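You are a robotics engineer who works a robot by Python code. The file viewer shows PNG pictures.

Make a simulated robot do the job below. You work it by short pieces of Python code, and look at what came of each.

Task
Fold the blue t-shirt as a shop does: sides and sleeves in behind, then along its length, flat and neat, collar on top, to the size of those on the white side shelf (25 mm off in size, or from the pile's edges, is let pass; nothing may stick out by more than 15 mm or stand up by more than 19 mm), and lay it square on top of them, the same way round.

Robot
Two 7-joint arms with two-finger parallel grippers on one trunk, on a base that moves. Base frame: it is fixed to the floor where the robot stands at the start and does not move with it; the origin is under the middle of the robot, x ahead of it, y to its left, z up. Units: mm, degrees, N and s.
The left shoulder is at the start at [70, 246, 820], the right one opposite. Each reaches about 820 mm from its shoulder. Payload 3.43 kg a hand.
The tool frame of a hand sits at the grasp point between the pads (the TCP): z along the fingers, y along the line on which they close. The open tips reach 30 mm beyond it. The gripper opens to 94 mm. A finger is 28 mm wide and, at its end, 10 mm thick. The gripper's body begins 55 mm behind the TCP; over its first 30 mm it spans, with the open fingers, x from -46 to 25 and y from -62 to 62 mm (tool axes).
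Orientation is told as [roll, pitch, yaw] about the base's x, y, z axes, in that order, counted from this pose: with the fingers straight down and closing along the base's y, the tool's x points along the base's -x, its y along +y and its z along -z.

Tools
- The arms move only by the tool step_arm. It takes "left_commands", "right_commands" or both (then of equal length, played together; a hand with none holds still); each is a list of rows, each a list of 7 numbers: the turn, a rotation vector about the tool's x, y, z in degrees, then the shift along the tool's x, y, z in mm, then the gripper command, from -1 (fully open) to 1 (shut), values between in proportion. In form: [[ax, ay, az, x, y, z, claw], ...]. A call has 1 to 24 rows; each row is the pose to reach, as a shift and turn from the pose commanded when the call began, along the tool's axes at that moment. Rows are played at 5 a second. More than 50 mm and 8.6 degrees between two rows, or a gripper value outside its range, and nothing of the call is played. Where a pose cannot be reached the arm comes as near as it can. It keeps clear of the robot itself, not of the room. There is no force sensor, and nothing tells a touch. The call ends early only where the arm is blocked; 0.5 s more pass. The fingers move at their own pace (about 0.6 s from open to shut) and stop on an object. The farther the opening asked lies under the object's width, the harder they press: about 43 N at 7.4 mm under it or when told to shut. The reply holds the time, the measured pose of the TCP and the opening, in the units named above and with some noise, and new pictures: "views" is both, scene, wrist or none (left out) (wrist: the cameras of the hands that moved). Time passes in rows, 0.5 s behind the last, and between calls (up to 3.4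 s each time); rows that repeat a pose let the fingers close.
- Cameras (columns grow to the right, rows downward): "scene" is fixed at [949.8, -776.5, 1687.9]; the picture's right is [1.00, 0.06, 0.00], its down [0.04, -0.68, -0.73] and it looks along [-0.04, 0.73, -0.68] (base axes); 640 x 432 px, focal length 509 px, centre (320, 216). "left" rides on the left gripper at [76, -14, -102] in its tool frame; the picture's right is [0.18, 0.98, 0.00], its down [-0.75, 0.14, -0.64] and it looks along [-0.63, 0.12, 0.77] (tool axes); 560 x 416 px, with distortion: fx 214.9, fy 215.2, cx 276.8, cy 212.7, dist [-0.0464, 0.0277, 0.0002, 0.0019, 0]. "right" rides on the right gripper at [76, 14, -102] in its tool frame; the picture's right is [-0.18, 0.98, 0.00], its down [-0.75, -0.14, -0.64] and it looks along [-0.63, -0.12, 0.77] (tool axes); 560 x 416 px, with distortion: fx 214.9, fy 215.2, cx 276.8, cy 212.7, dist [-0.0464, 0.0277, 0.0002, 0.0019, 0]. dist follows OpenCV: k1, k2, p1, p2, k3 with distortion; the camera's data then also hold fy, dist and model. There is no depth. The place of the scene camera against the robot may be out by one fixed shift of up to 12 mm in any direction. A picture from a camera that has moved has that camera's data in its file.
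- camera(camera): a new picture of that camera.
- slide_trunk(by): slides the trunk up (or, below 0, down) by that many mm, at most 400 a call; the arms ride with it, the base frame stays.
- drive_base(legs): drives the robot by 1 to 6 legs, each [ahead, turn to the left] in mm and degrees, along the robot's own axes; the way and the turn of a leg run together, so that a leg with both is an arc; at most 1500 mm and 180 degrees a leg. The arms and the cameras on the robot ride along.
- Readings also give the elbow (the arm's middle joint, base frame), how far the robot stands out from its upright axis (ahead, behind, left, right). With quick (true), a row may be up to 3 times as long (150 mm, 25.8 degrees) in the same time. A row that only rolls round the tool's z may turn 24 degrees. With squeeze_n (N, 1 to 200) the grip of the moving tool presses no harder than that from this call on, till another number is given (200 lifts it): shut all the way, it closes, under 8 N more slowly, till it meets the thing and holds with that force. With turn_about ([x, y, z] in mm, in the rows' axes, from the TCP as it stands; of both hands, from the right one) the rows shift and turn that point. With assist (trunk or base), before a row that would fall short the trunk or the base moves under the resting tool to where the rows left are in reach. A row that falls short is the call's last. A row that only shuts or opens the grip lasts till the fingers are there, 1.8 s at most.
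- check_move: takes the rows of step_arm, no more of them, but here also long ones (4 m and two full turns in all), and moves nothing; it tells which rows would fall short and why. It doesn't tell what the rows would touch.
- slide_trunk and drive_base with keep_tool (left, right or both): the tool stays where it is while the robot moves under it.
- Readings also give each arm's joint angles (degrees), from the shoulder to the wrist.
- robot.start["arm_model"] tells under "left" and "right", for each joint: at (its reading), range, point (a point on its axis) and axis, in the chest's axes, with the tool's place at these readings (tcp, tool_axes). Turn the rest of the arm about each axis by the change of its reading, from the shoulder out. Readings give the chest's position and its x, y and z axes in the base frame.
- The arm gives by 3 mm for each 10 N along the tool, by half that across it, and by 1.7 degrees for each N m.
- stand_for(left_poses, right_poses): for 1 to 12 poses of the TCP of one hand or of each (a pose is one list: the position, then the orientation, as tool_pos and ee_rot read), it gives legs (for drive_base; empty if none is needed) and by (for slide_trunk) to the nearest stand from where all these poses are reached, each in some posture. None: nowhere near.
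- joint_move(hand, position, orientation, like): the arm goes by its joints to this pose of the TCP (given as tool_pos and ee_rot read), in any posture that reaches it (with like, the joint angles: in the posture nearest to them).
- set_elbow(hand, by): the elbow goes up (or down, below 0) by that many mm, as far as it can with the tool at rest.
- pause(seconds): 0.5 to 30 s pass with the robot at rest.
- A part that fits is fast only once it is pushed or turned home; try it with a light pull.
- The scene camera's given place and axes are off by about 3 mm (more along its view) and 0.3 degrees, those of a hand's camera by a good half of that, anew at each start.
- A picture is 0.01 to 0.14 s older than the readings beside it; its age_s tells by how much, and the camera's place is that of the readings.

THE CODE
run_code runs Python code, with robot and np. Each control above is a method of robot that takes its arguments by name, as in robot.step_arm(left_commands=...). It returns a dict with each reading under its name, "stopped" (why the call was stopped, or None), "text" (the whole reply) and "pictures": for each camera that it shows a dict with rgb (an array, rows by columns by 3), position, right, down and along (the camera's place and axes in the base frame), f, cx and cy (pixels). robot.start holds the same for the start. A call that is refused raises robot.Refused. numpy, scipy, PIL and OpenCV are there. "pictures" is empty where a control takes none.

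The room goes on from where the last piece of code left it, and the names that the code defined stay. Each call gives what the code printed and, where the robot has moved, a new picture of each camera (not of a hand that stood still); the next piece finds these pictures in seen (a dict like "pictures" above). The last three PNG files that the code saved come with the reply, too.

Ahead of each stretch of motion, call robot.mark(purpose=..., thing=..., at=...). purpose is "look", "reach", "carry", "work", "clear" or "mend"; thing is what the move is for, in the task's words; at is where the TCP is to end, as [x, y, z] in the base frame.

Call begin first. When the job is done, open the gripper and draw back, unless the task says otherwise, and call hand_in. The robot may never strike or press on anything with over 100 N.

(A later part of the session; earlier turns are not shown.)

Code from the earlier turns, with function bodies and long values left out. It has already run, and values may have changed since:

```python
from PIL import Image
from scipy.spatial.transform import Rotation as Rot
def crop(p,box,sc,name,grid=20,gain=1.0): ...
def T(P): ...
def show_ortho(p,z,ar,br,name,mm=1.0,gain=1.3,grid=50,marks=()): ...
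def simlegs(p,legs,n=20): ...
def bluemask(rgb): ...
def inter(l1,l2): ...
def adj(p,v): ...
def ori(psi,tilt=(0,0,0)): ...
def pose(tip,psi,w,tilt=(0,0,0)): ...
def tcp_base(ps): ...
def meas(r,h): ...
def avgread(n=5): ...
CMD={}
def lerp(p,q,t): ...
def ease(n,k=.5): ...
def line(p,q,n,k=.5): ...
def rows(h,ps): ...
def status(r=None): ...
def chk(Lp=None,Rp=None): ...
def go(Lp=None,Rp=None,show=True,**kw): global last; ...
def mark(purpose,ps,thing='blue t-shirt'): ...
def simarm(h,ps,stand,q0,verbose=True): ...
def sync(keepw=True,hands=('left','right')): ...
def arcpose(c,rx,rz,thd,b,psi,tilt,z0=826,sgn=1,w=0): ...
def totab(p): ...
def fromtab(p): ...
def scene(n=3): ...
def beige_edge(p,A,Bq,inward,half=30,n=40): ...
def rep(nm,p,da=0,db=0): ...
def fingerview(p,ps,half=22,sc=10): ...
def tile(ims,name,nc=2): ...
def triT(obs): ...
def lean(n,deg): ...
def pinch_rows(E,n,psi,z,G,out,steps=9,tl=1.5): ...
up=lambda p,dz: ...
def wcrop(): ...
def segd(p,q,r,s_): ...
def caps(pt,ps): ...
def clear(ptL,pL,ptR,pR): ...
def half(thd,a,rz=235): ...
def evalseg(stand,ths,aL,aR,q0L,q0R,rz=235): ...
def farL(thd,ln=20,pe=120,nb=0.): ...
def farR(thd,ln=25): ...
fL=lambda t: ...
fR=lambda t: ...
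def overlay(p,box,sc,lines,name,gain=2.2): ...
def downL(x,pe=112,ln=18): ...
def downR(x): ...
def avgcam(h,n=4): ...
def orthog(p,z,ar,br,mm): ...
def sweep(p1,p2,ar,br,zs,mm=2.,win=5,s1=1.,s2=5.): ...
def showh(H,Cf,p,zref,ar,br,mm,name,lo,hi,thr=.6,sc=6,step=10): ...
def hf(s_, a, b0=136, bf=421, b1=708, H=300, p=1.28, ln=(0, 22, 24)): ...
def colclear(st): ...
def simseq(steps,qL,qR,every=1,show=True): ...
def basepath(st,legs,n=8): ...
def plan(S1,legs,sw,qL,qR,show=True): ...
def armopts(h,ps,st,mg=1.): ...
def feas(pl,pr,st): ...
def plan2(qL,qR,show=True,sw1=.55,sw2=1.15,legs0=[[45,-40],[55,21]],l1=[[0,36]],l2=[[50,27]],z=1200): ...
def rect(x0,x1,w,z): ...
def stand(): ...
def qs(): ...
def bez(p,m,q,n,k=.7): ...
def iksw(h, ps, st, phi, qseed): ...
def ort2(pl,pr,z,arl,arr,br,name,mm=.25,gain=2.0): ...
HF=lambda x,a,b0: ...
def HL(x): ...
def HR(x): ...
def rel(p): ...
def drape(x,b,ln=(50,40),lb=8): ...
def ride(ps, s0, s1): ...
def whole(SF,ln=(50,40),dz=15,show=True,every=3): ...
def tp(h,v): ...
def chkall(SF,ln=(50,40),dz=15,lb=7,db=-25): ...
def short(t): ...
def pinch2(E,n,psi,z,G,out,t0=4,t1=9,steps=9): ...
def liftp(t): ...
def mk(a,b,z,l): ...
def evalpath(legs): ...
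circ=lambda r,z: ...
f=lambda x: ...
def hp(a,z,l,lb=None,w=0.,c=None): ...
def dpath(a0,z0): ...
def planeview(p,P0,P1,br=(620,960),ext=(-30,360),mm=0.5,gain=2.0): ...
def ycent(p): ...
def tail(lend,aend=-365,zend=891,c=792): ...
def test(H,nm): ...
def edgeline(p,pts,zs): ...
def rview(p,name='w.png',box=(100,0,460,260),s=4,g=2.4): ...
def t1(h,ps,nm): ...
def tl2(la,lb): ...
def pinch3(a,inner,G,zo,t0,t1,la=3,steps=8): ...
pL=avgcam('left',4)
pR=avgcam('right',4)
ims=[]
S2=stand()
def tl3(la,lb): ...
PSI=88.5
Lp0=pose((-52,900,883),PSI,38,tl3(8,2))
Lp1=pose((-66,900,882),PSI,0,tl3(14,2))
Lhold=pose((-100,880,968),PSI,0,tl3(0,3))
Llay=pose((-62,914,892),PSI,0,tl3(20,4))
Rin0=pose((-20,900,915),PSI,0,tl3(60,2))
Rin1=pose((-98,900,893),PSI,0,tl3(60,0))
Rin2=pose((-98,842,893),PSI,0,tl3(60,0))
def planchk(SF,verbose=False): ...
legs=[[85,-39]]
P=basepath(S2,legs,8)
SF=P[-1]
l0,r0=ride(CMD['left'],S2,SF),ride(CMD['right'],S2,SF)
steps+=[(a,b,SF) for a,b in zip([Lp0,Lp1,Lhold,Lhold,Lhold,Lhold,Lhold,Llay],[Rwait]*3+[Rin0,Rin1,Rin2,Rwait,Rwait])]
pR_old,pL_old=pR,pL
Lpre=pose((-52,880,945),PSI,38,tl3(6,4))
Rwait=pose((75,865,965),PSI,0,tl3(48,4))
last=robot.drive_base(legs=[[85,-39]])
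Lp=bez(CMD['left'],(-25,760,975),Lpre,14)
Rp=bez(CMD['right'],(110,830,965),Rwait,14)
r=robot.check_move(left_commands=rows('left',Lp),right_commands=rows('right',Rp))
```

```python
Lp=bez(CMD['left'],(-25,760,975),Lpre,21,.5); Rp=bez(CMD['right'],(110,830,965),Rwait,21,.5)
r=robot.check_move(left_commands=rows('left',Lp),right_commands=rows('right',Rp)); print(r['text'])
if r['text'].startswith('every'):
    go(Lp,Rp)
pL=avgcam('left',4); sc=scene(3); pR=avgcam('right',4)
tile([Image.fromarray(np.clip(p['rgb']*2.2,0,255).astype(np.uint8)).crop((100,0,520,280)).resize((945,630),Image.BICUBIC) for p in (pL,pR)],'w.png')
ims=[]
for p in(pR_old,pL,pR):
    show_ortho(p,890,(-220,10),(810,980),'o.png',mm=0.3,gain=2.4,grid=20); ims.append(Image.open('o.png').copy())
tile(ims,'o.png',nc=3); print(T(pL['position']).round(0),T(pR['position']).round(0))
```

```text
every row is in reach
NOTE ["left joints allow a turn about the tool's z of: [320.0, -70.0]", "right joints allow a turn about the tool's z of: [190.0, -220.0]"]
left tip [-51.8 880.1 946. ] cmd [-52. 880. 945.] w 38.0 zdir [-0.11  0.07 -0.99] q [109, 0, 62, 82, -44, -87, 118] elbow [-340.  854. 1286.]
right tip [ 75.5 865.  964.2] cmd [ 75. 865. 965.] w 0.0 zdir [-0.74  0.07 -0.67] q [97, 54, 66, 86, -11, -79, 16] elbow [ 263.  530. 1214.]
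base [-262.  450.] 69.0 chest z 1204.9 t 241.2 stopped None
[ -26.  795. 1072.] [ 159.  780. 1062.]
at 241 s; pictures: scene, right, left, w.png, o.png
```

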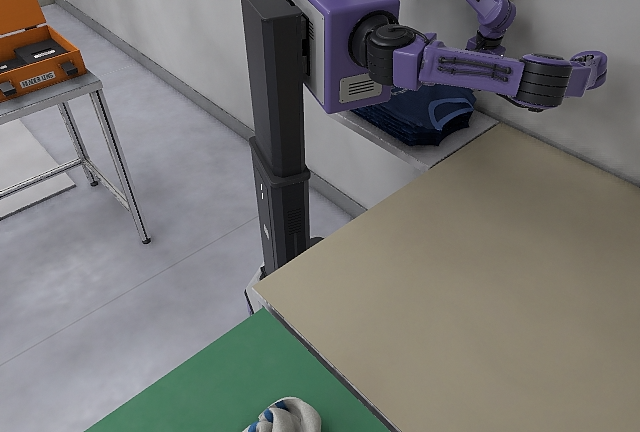

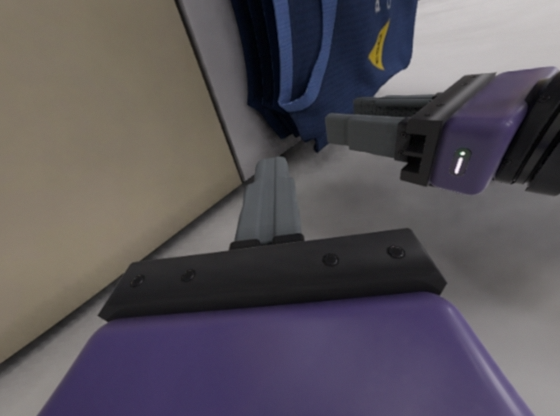

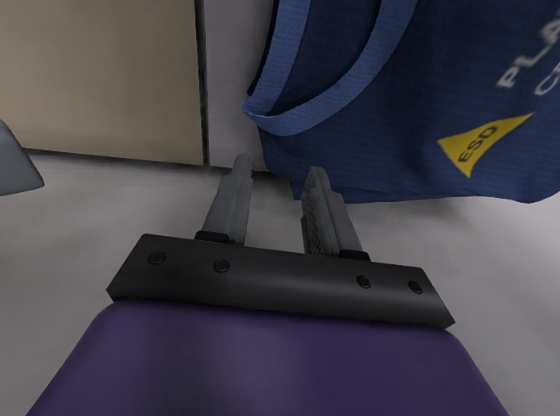

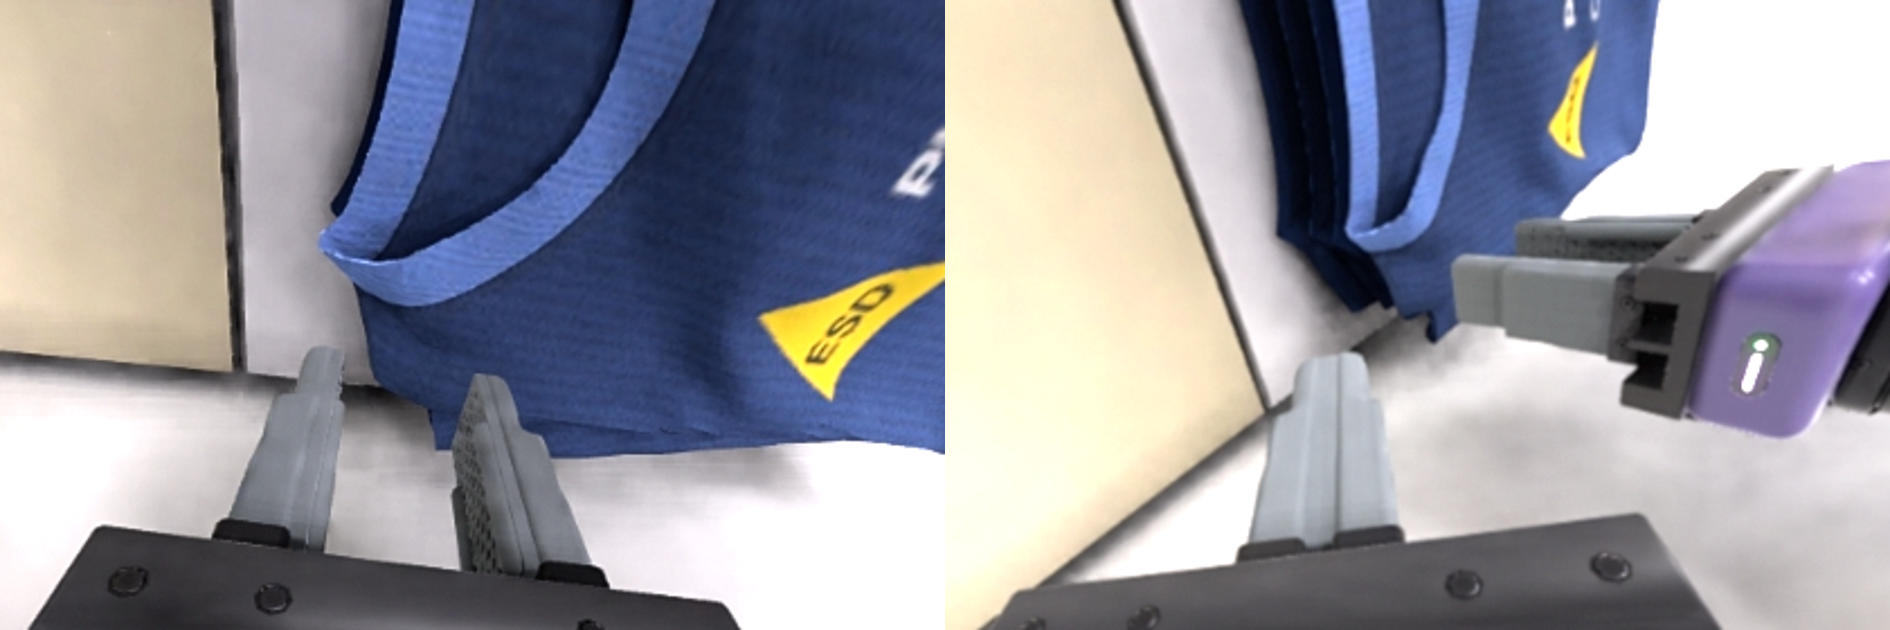

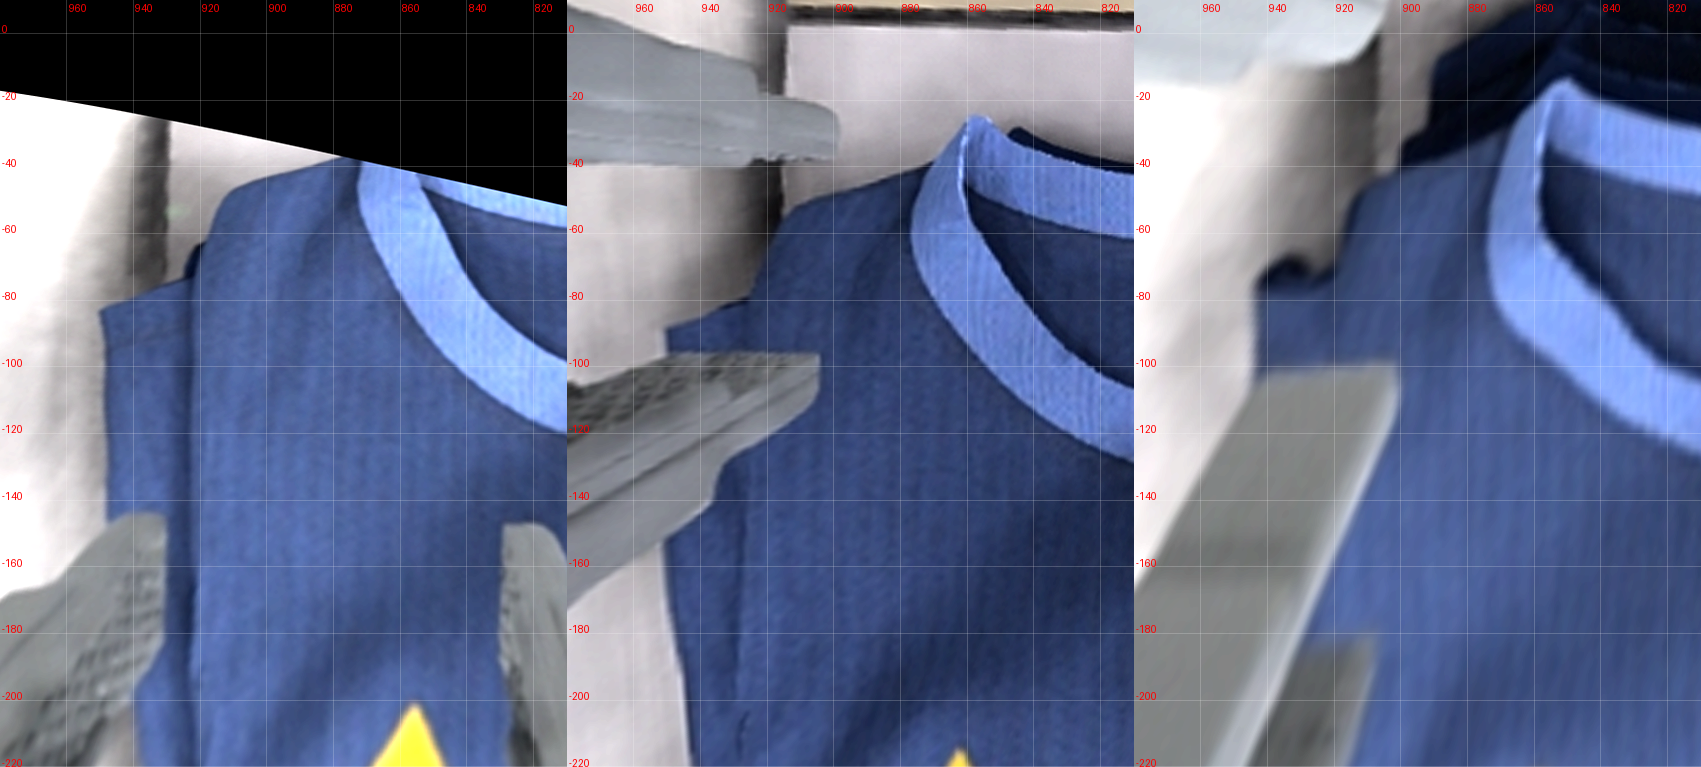

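```python
def pinch4(b,inner,G,zo,t0,t1,lb=4,steps=8):
    P=[]
    for w in np.linspace(G,0,steps+1):
        tl=np.interp(w,[5,G],[t1,t0]); we=max(w,5)
        P.append(pose([inner+we/2*np.cos(np.radians(tl)),b,zo+(we/2+5)*np.sin(np.radians(tl))],PSI,w,tl3(tl,lb)))
    return P[0],P[1:]+[P[-1]]*2
s4,c4=pinch4(897,-74,38,879.5,7,13)
Lp=bez(CMD['left'],s4[0]+[0,0,40],s4,7,.8)
chk(Lp+c4)
r,_,_=simseq([(p,CMD['right'],stand()) for p in (Lp[-1],c4[-1])],*qs(),1)
mark('mend',s4)
go(Lp)
pL=avgcam('left',3); pR=avgcam('right',3)
tile([Image.fromarray(np.clip(pL['rgb']*2.6,0,255).astype(np.uint8)).crop((180,50,380,250)).resize((900,900),Image.BICUBIC),Image.fromarray(np.clip(pR['rgb']*2.6,0,255).astype(np.uint8)).crop((240,50,390,200)).resize((900,900),Image.BICUBIC)],'w.png')
```

```text
every row is in reach
0 [-55. 897. 882.] [-262  450   69 1205] e0/0 d57 w4 c151 [101, -2, 58, 76, -50, -83, 114] [96, 53, 66, 86, -11, -79, 16]
1 [-72. 897. 881.] [-262  450   69 1205] e0/0 d54 w4 c151 [101, -4, 56, 73, -45, -89, 115] [96, 53, 66, 86, -11, -79, 16]
NOTE ["left joints allow a turn about the tool's z of: [300.0, -80.0]"]
left tip [-56.5 898.4 884.9] cmd [-55.1 897.  882.4] w 38.0 zdir [-0.12  0.07 -0.99] q [102, -2, 58, 76, -49, -83, 114] elbow [-331.  859. 1246.]
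right tip [ 75.4 864.7 964.5] cmd [ 75. 865. 965.] w 0.0 zdir [-0.74  0.07 -0.67] q [97, 54, 66, 86, -11, -79, 16] elbow [ 266.  529. 1213.]
base [-262.  450.] 69.0 chest z 1202.3 t 243.0 stopped None
at 243 s; pictures: scene, left, w.png
```

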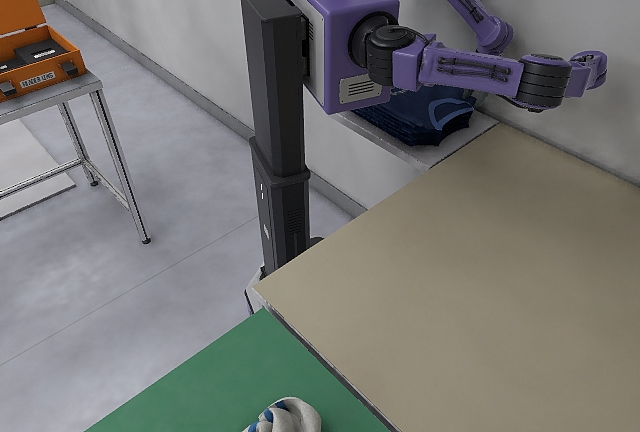

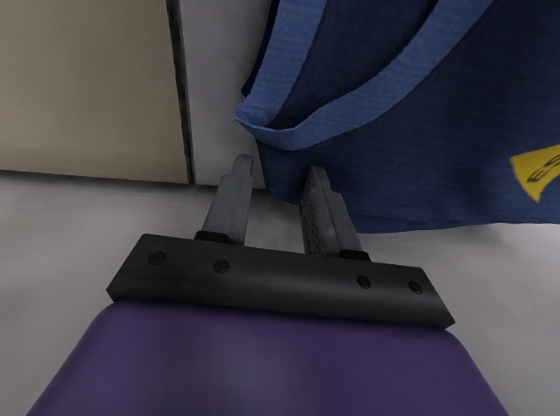

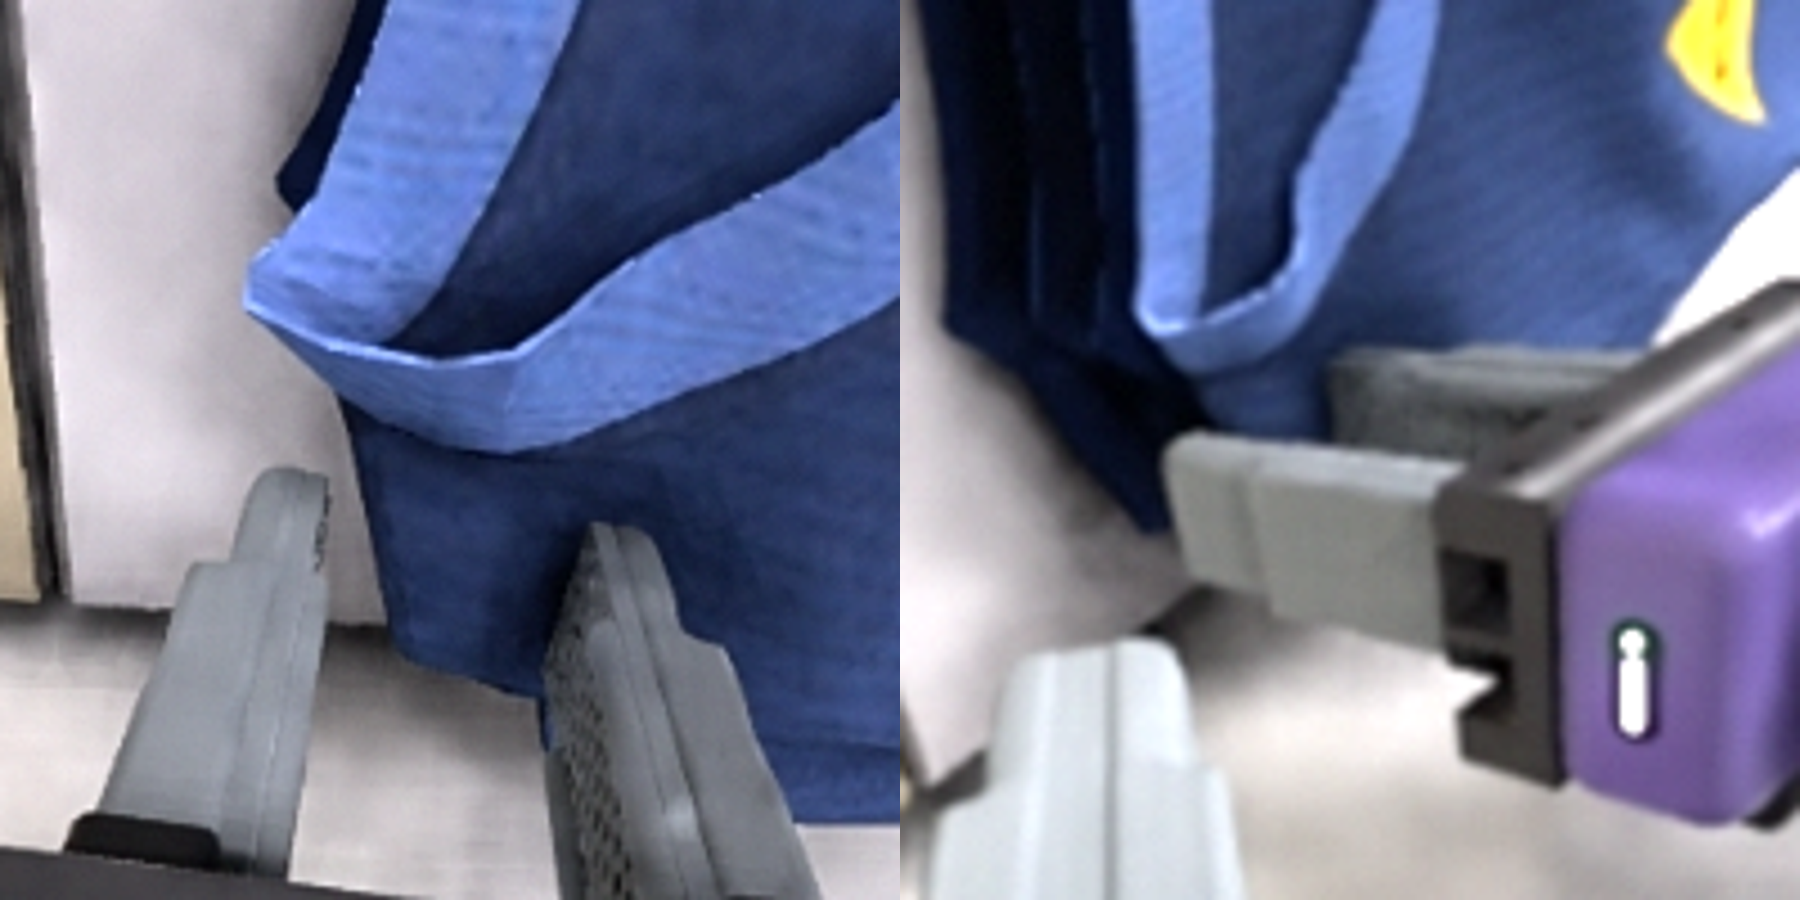

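```python
mark('mend',c4[-1])
go(c4)
pL=avgcam('left',3); pR=avgcam('right',3)
def two(bl=(180,50,380,250),br=(240,50,390,200),g=2.6):
    tile([Image.fromarray(np.clip(pL['rgb']*g,0,255).astype(np.uint8)).crop(bl).resize((900,900),Image.BICUBIC),Image.fromarray(np.clip(pR['rgb']*g,0,255).astype(np.uint8)).crop(br).resize((900,900),Image.BICUBIC)],'w.png')
two()
```

```text
NOTE ["left joints allow a turn about the tool's z of: [310.0, -70.0]"]
left tip [-70.  896.3 884.3] cmd [-71.6 897.  881.2] w 2.7 zdir [-0.22  0.08 -0.97] q [102, -5, 56, 74, -44, -88, 115] elbow [-319.  851. 1250.]
right tip [ 77.2 864.3 965.5] cmd [ 75. 865. 965.] w 0.0 zdir [-0.74  0.07 -0.67] q [97, 54, 66, 86, -11, -79, 16] elbow [ 263.  529. 1213.]
base [-262.  450.] 69.0 chest z 1202.3 t 245.8 stopped None
at 246 s; pictures: scene, left, w.png
```

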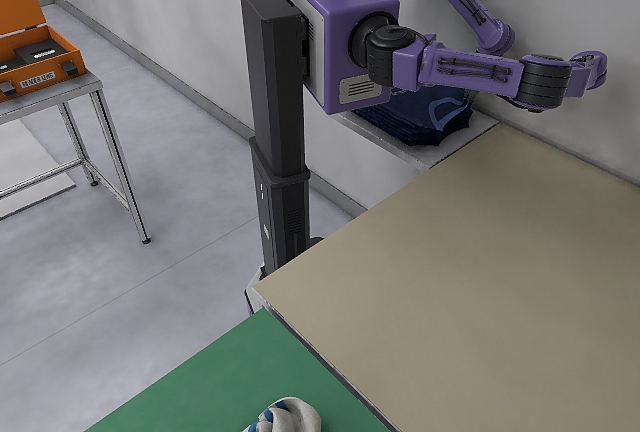

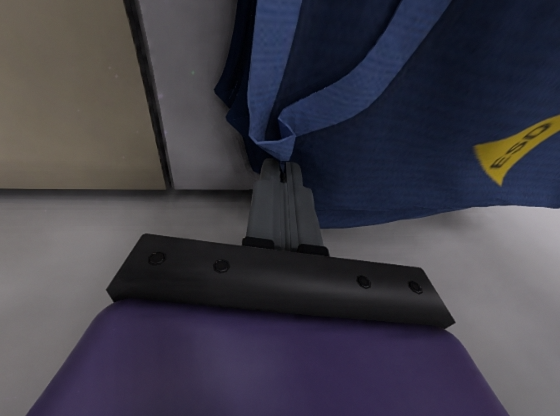

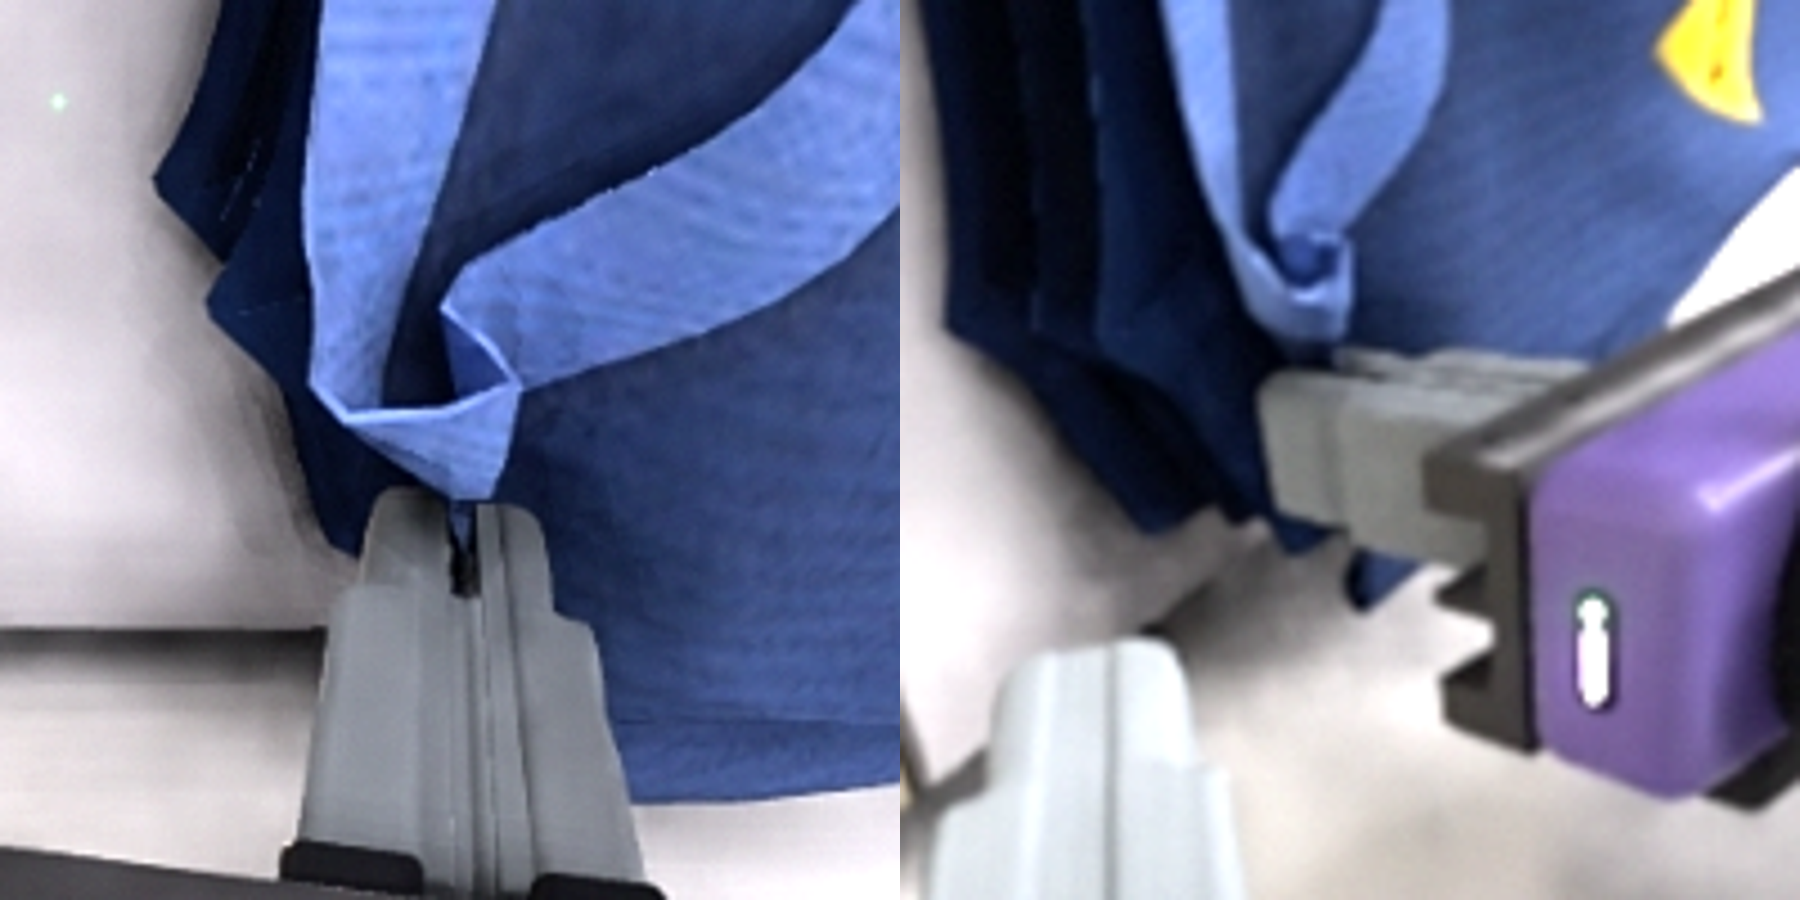

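```python
Lhold=pose((-94,880,964),PSI,0,tl3(2,4))
Lp=bez(CMD['left'],(-74,895,930),Lhold,9,.8)
chk(Lp); mark('mend',Lhold)
go(Lp)
pL=avgcam('left',3); pR=avgcam('right',4); sc=scene(3)
two((160,0,460,300),(220,0,420,200),2.8); crop(sc,(380,70,490,155),10,'s.png',gain=2.8,grid=10)
```

```text
every row is in reach
NOTE ["left joints allow a turn about the tool's z of: [330.0, -90.0]"]
left tip [-92.8 880.  963.7] cmd [-94. 880. 964.] w 2.7 zdir [-0.04  0.07 -1.  ] q [114, 11, 61, 96, -48, -81, 118] elbow [-398.  864. 1310.]
right tip [ 76.7 864.8 964.7] cmd [ 75. 865. 965.] w 0.0 zdir [-0.74  0.07 -0.67] q [97, 54, 66, 86, -11, -79, 16] elbow [ 266.  530. 1213.]
base [-262.  450.] 69.0 chest z 1202.7 t 248.3 stopped None
at 248 s; pictures: scene, left, w.png, s.png
```

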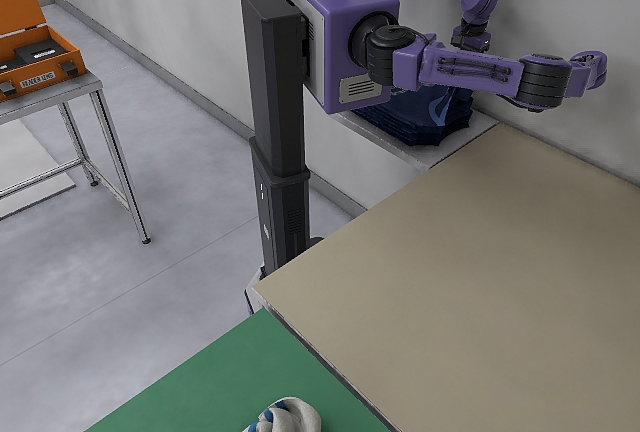

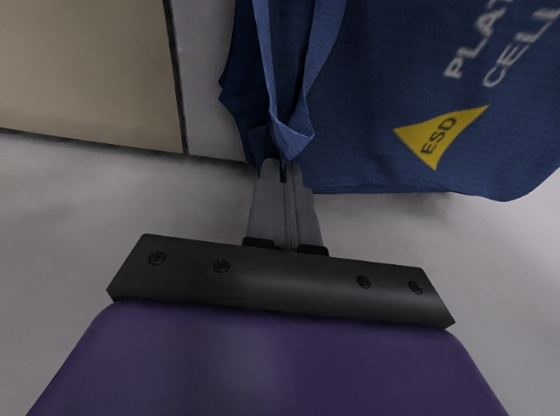

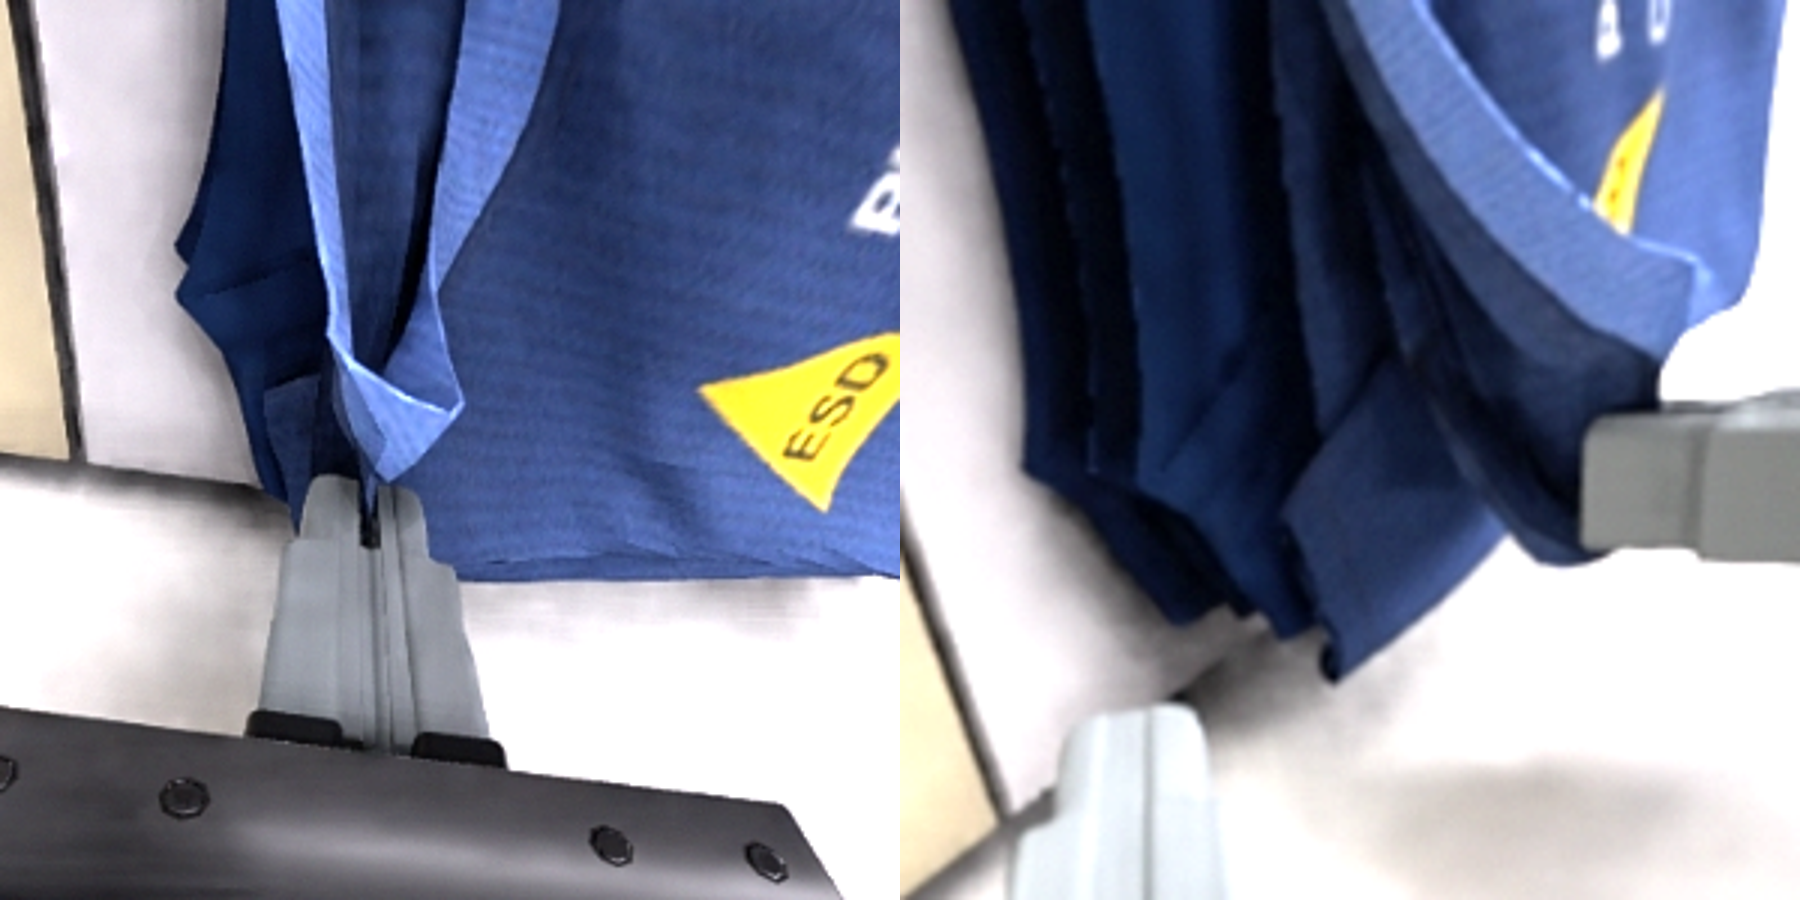

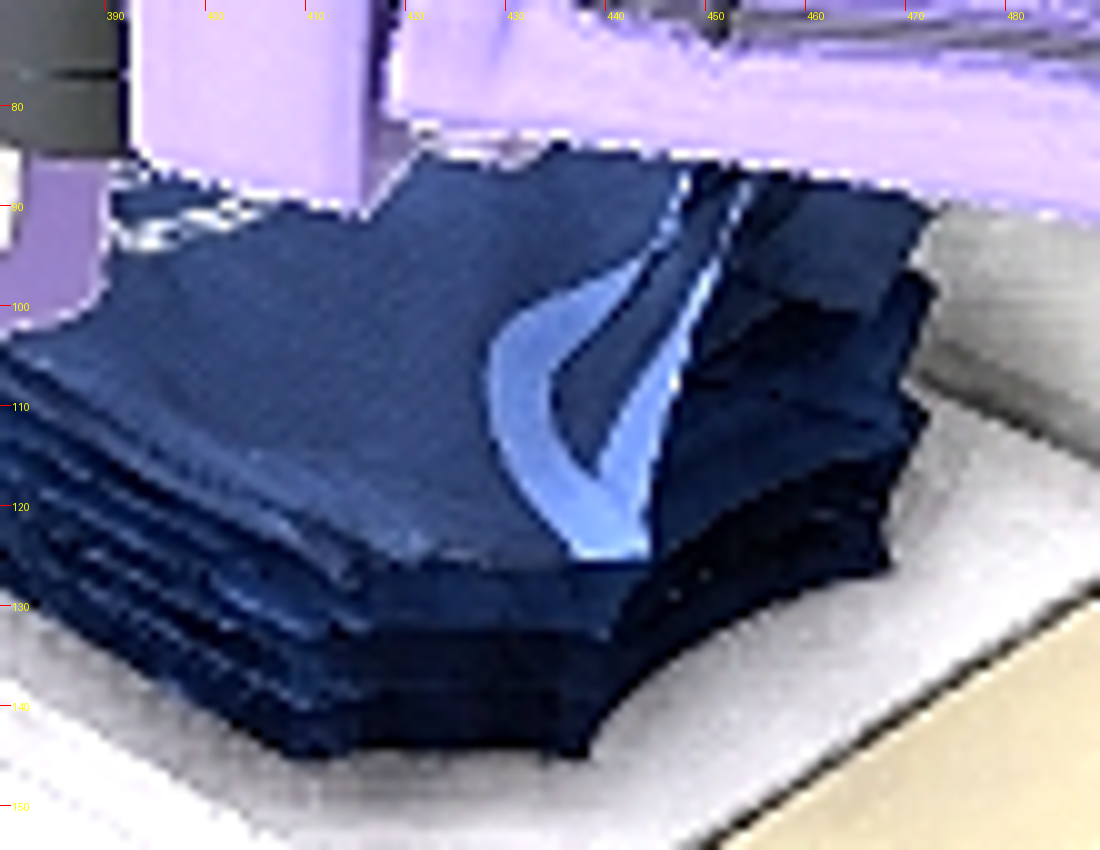

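```python
pR=avgcam('right',8); pL=avgcam('left',6)
ims=[]
for p in(pR,pL):
    show_ortho(p,886,(-220,0),(760,980),'o.png',mm=0.26,gain=3.6,grid=20); ims.append(Image.open('o.png').copy())
tile(ims,'o.png',nc=2)
crop(pR,(285,0,385,160),7,'w.png',gain=4.0,grid=10)
crop(pL,(215,60,295,200),8,'t.png',gain=4.0,grid=10)
```

```text
at 248 s; pictures: o.png, w.png, t.png
```

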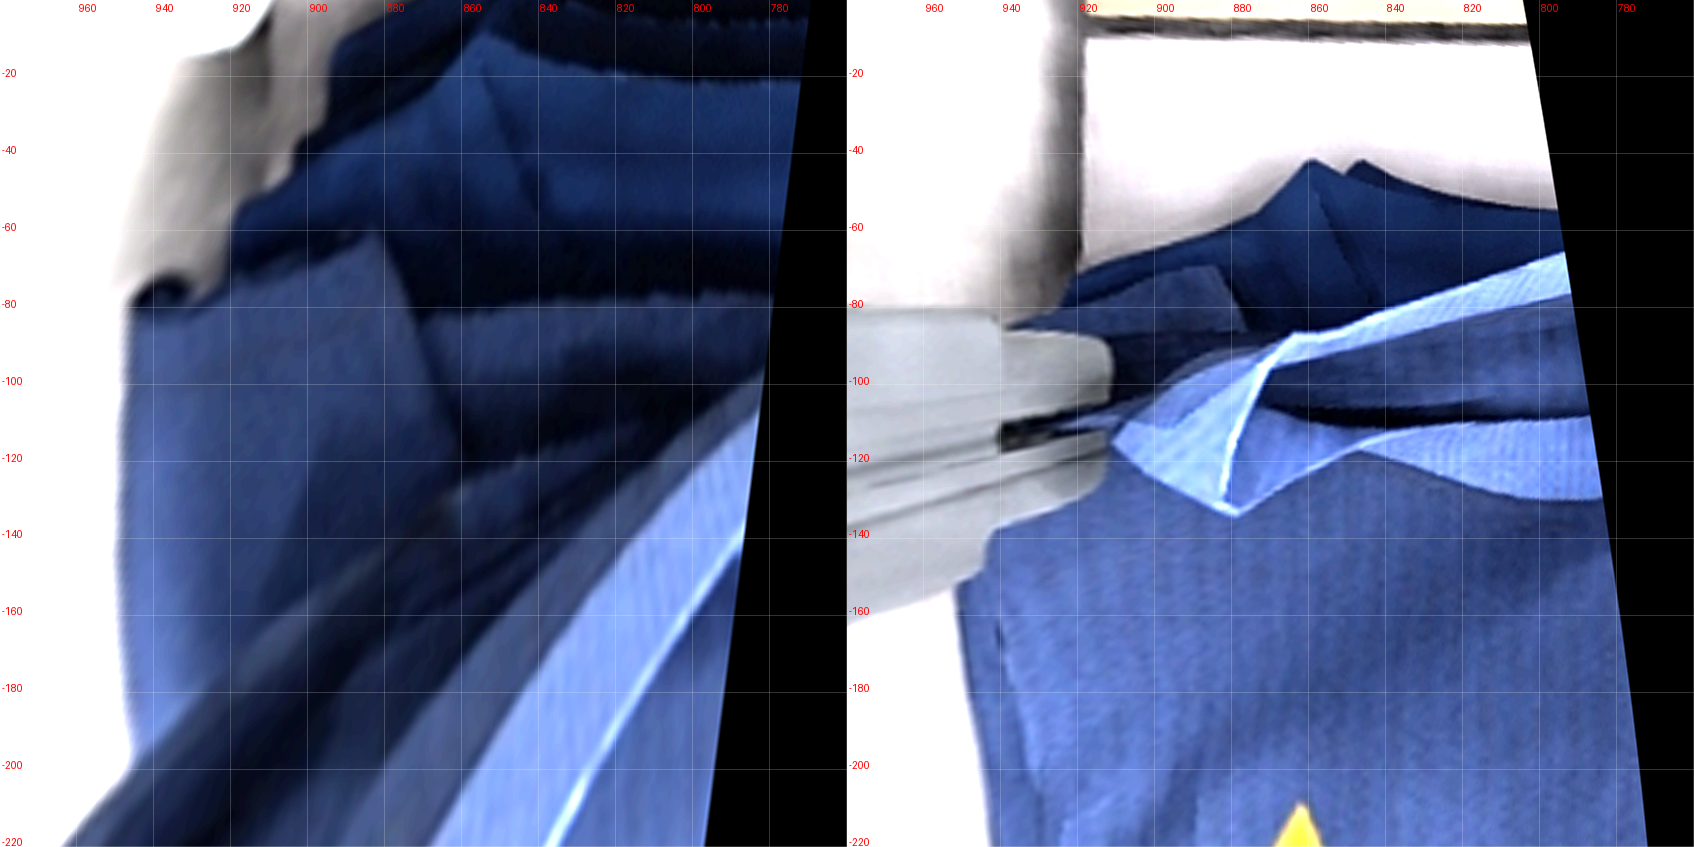

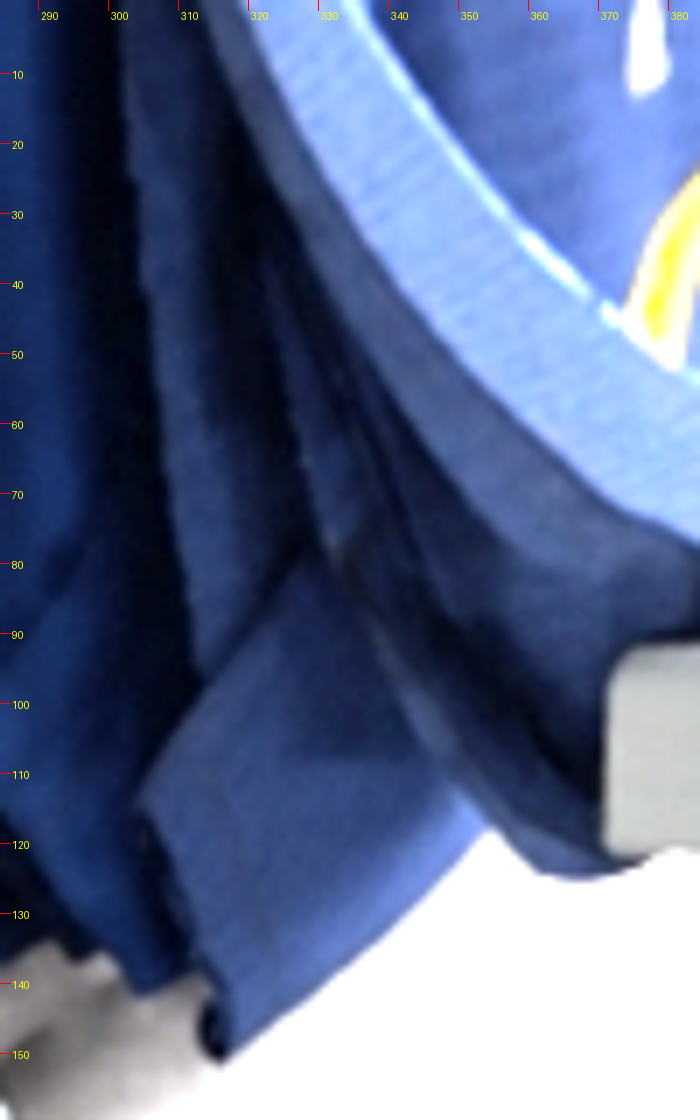

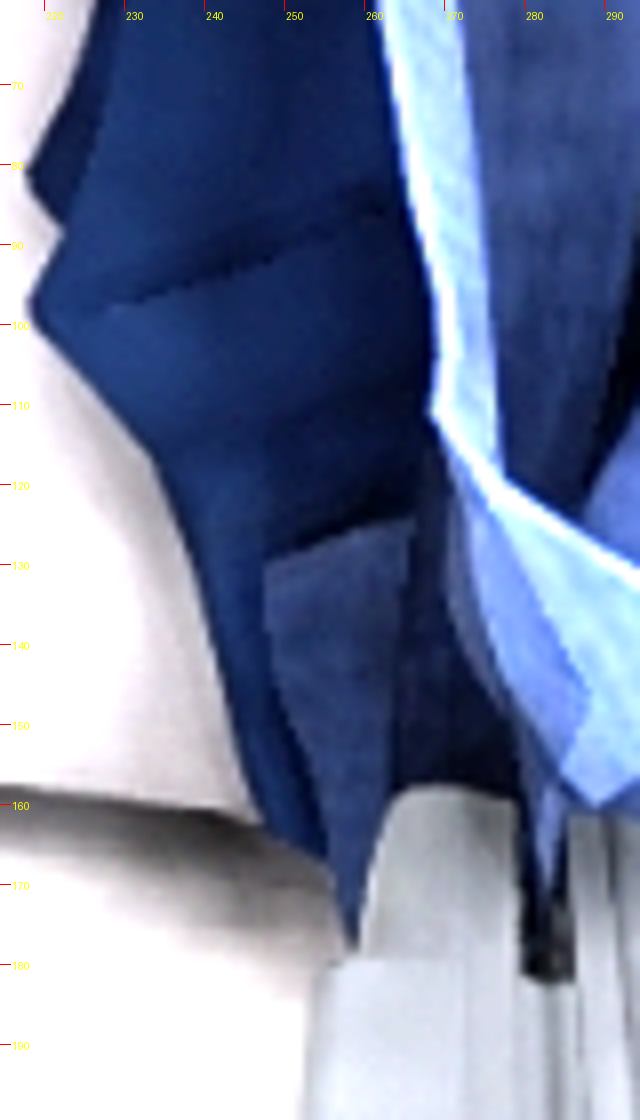

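```python
Rin1=pose((-97,897,890),PSI,0,tl3(60,1.5))
Rmid=pose((-85,897,905),PSI,0,tl3(60,2))
Rp=bez(CMD['right'],(-10,897,925),Rmid,10,.6)+line(Rmid,Rin1,3,.6)
chk(None,Rp+[pose((-100,840,890),PSI,0,tl3(60,1.5))])
r,_,_=simseq([(CMD['left'],p,stand()) for p in Rp],*qs(),3)
mark('mend',Rin1)
go(None,Rp)
pL=avgcam('left',3); pR=avgcam('right',4); sc=scene(3)
two((160,0,400,240),(150,10,390,250),3.2); crop(sc,(400,60,520,155),10,'s.png',gain=2.8,grid=10)
```

```text
every row is in reach
0 [-94. 880. 964.] [-262  450   69 1203] e0/0 d103 w21 c151 [114, 11, 62, 96, -48, -81, 118] [96, 52, 66, 86, -11, -78, 16]
3 [-94. 880. 964.] [-262  450   69 1203] e0/0 d62 w15 c151 [114, 11, 62, 96, -48, -81, 118] [91, 46, 68, 84, -9, -72, 13]
6 [-94. 880. 964.] [-262  450   69 1203] e0/0 d25 w4 c151 [114, 11, 62, 96, -48, -81, 118] [85, 39, 70, 83, -8, -66, 10]
9 [-94. 880. 964.] [-262  450   69 1203] e0/0 d10 w1 c151 [114, 11, 62, 96, -48, -81, 118] [81, 36, 71, 82, -7, -63, 7]
12 [-94. 880. 964.] [-262  450   69 1203] e0/0 d16 w0 c151 [114, 11, 62, 96, -48, -81, 118] [80, 33, 71, 80, -8, -62, 6]
NOTE ["right joints allow a turn about the tool's z of: [200.0, -210.0]"]
left tip [-92.6 879.9 963.6] cmd [-94. 880. 964.] w 2.7 zdir [-0.04  0.07 -1.  ] q [114, 11, 61, 96, -48, -81, 118] elbow [-397.  866. 1310.]
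right tip [-97.2 897.2 891.1] cmd [-97. 897. 890.] w 0.0 zdir [-0.87  0.03 -0.5 ] q [79, 34, 72, 80, -9, -62, 7] elbow [ 209.  612. 1144.]
base [-262.  450.] 69.0 chest z 1203.8 t 251.4 stopped None
at 252 s; pictures: scene, right, w.png, s.png
```

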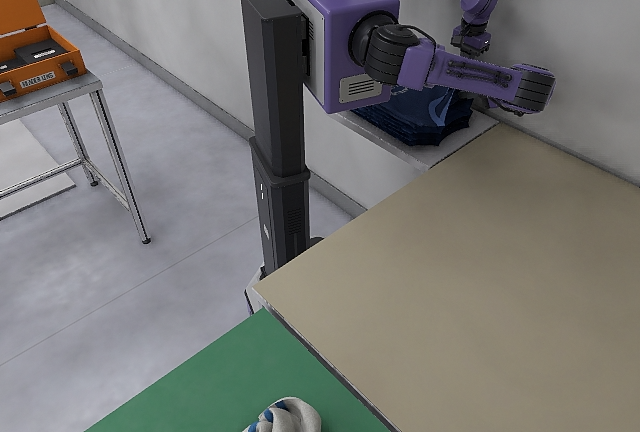

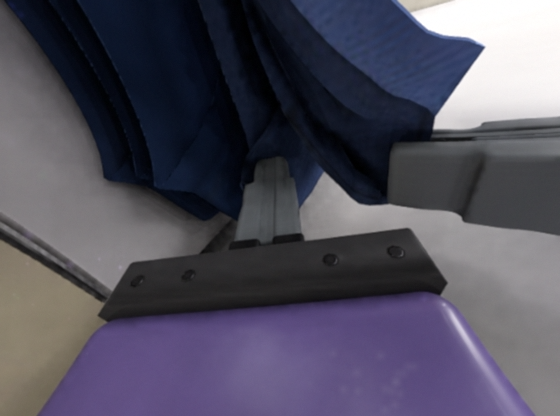

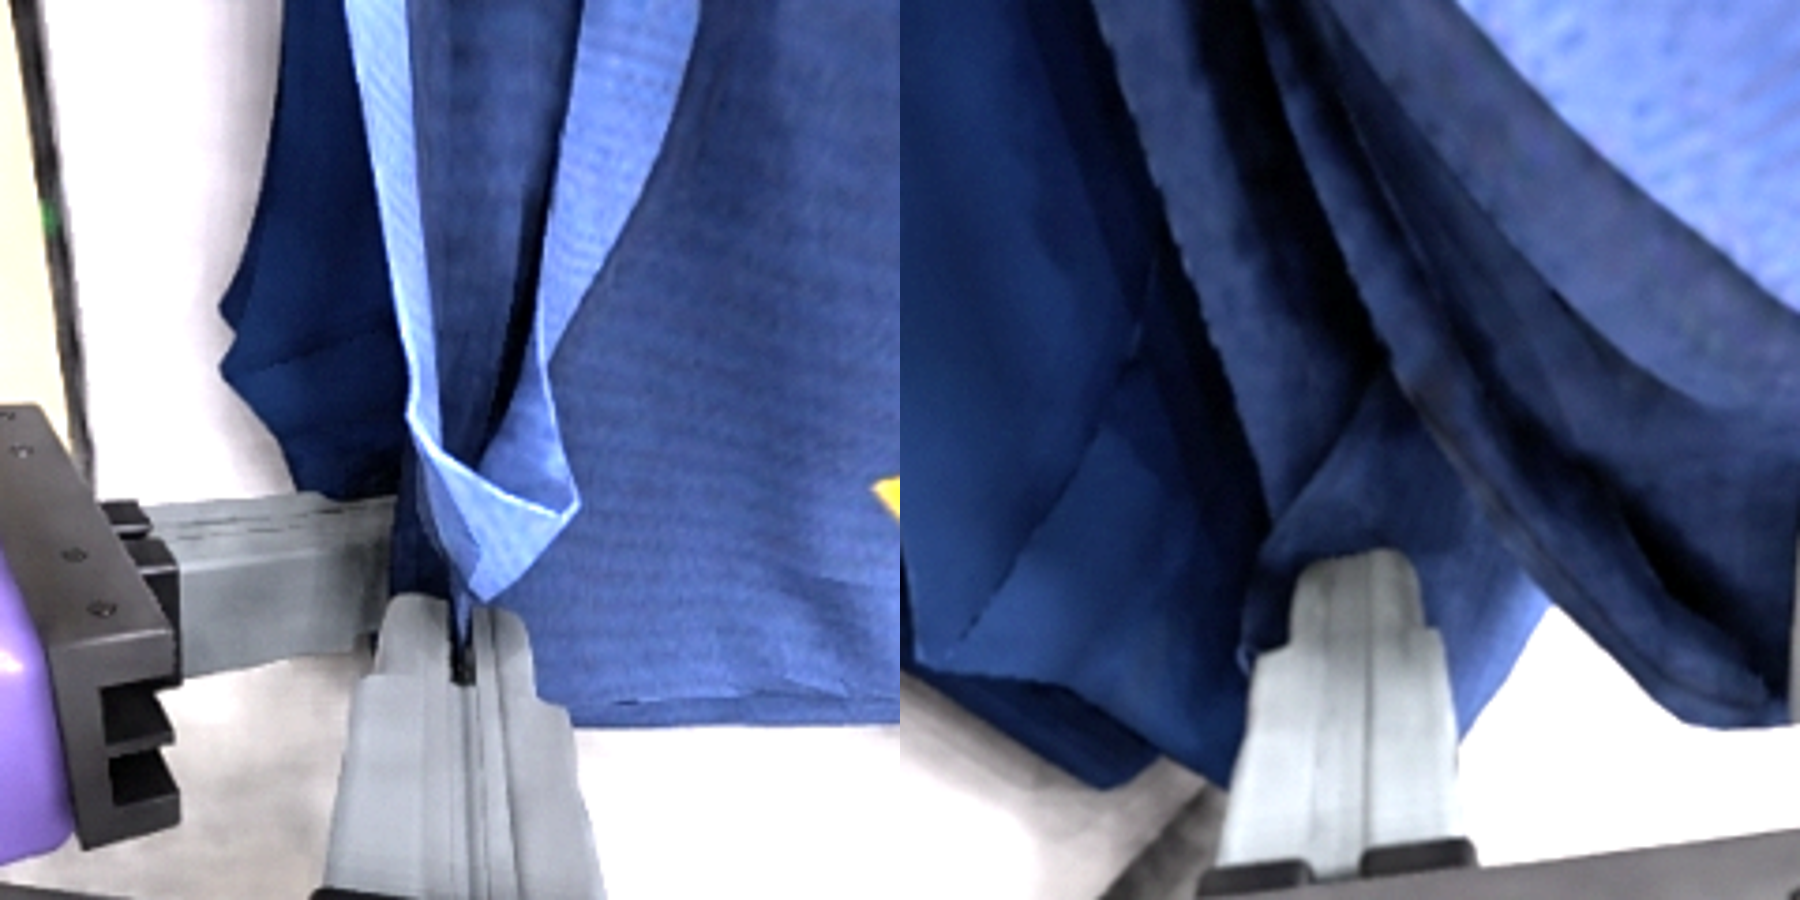

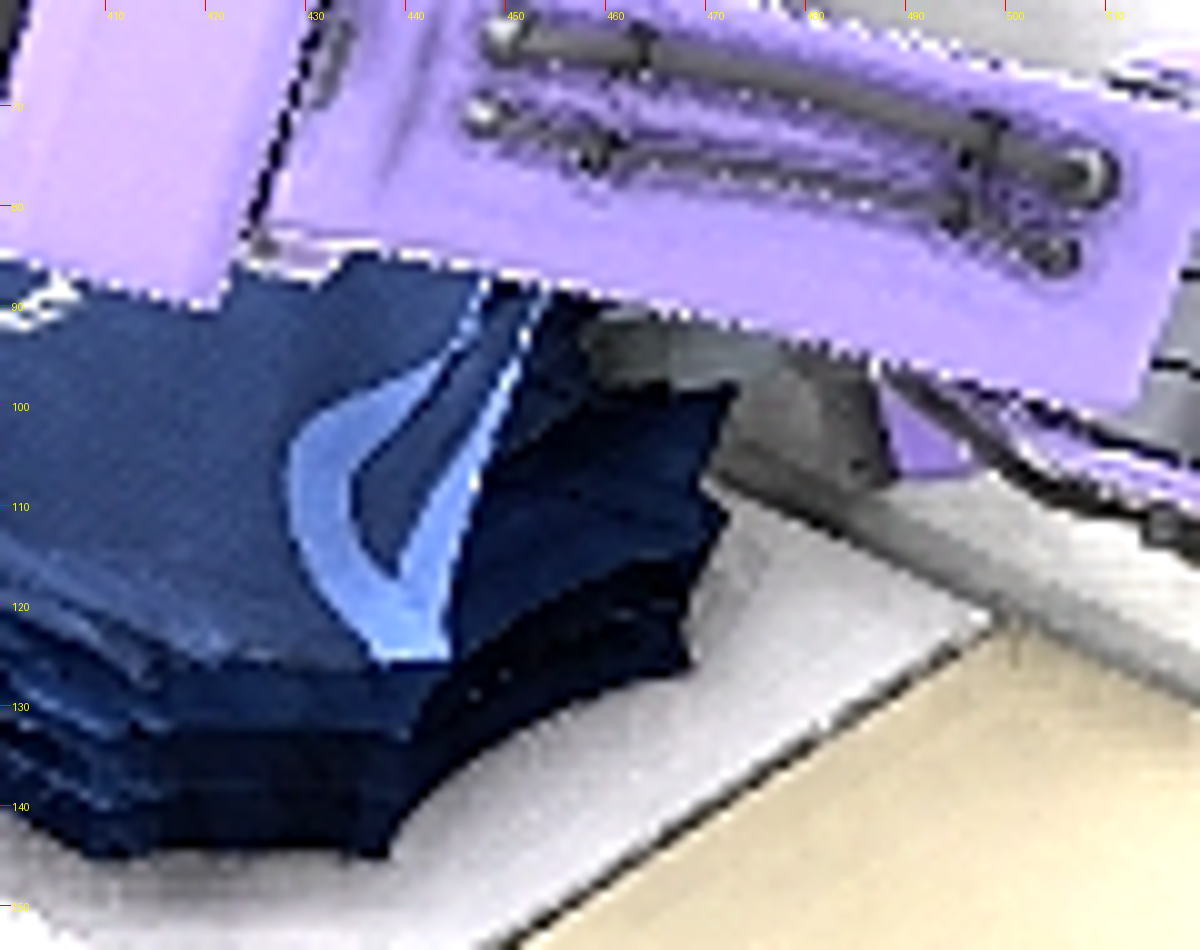

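```python
pRa=pR
R2_=pose((-99,871,889),PSI,0,tl3(60,1.5))
Rp=[up(CMD['right'],-1)]+line(up(CMD['right'],-1),R2_,6,.6)
mark('mend',R2_)
go(None,Rp)
pL=avgcam('left',3); pR=avgcam('right',5)
two((160,0,400,240),(150,10,390,250),3.2)
ims=[]
for p in(pRa,pR):
    show_ortho(p,886,(-220,-20),(780,980),'o.png',mm=0.25,gain=3.6,grid=20); ims.append(Image.open('o.png').copy())
tile(ims,'o.png',nc=2)
```

```text
NOTE ["right joints allow a turn about the tool's z of: [200.0, -210.0]"]
left tip [-92.8 879.9 963.6] cmd [-94. 880. 964.] w 2.7 zdir [-0.04  0.07 -1.  ] q [114, 11, 61, 96, -48, -81, 118] elbow [-397.  866. 1310.]
right tip [-97.9 870.2 891.2] cmd [-99. 871. 889.] w 0.0 zdir [-0.87  0.03 -0.5 ] q [80, 38, 71, 88, -11, -58, 6] elbow [ 227.  598. 1148.]
base [-262.  450.] 69.0 chest z 1203.8 t 253.4 stopped None
at 254 s; pictures: scene, right, w.png, o.png
```

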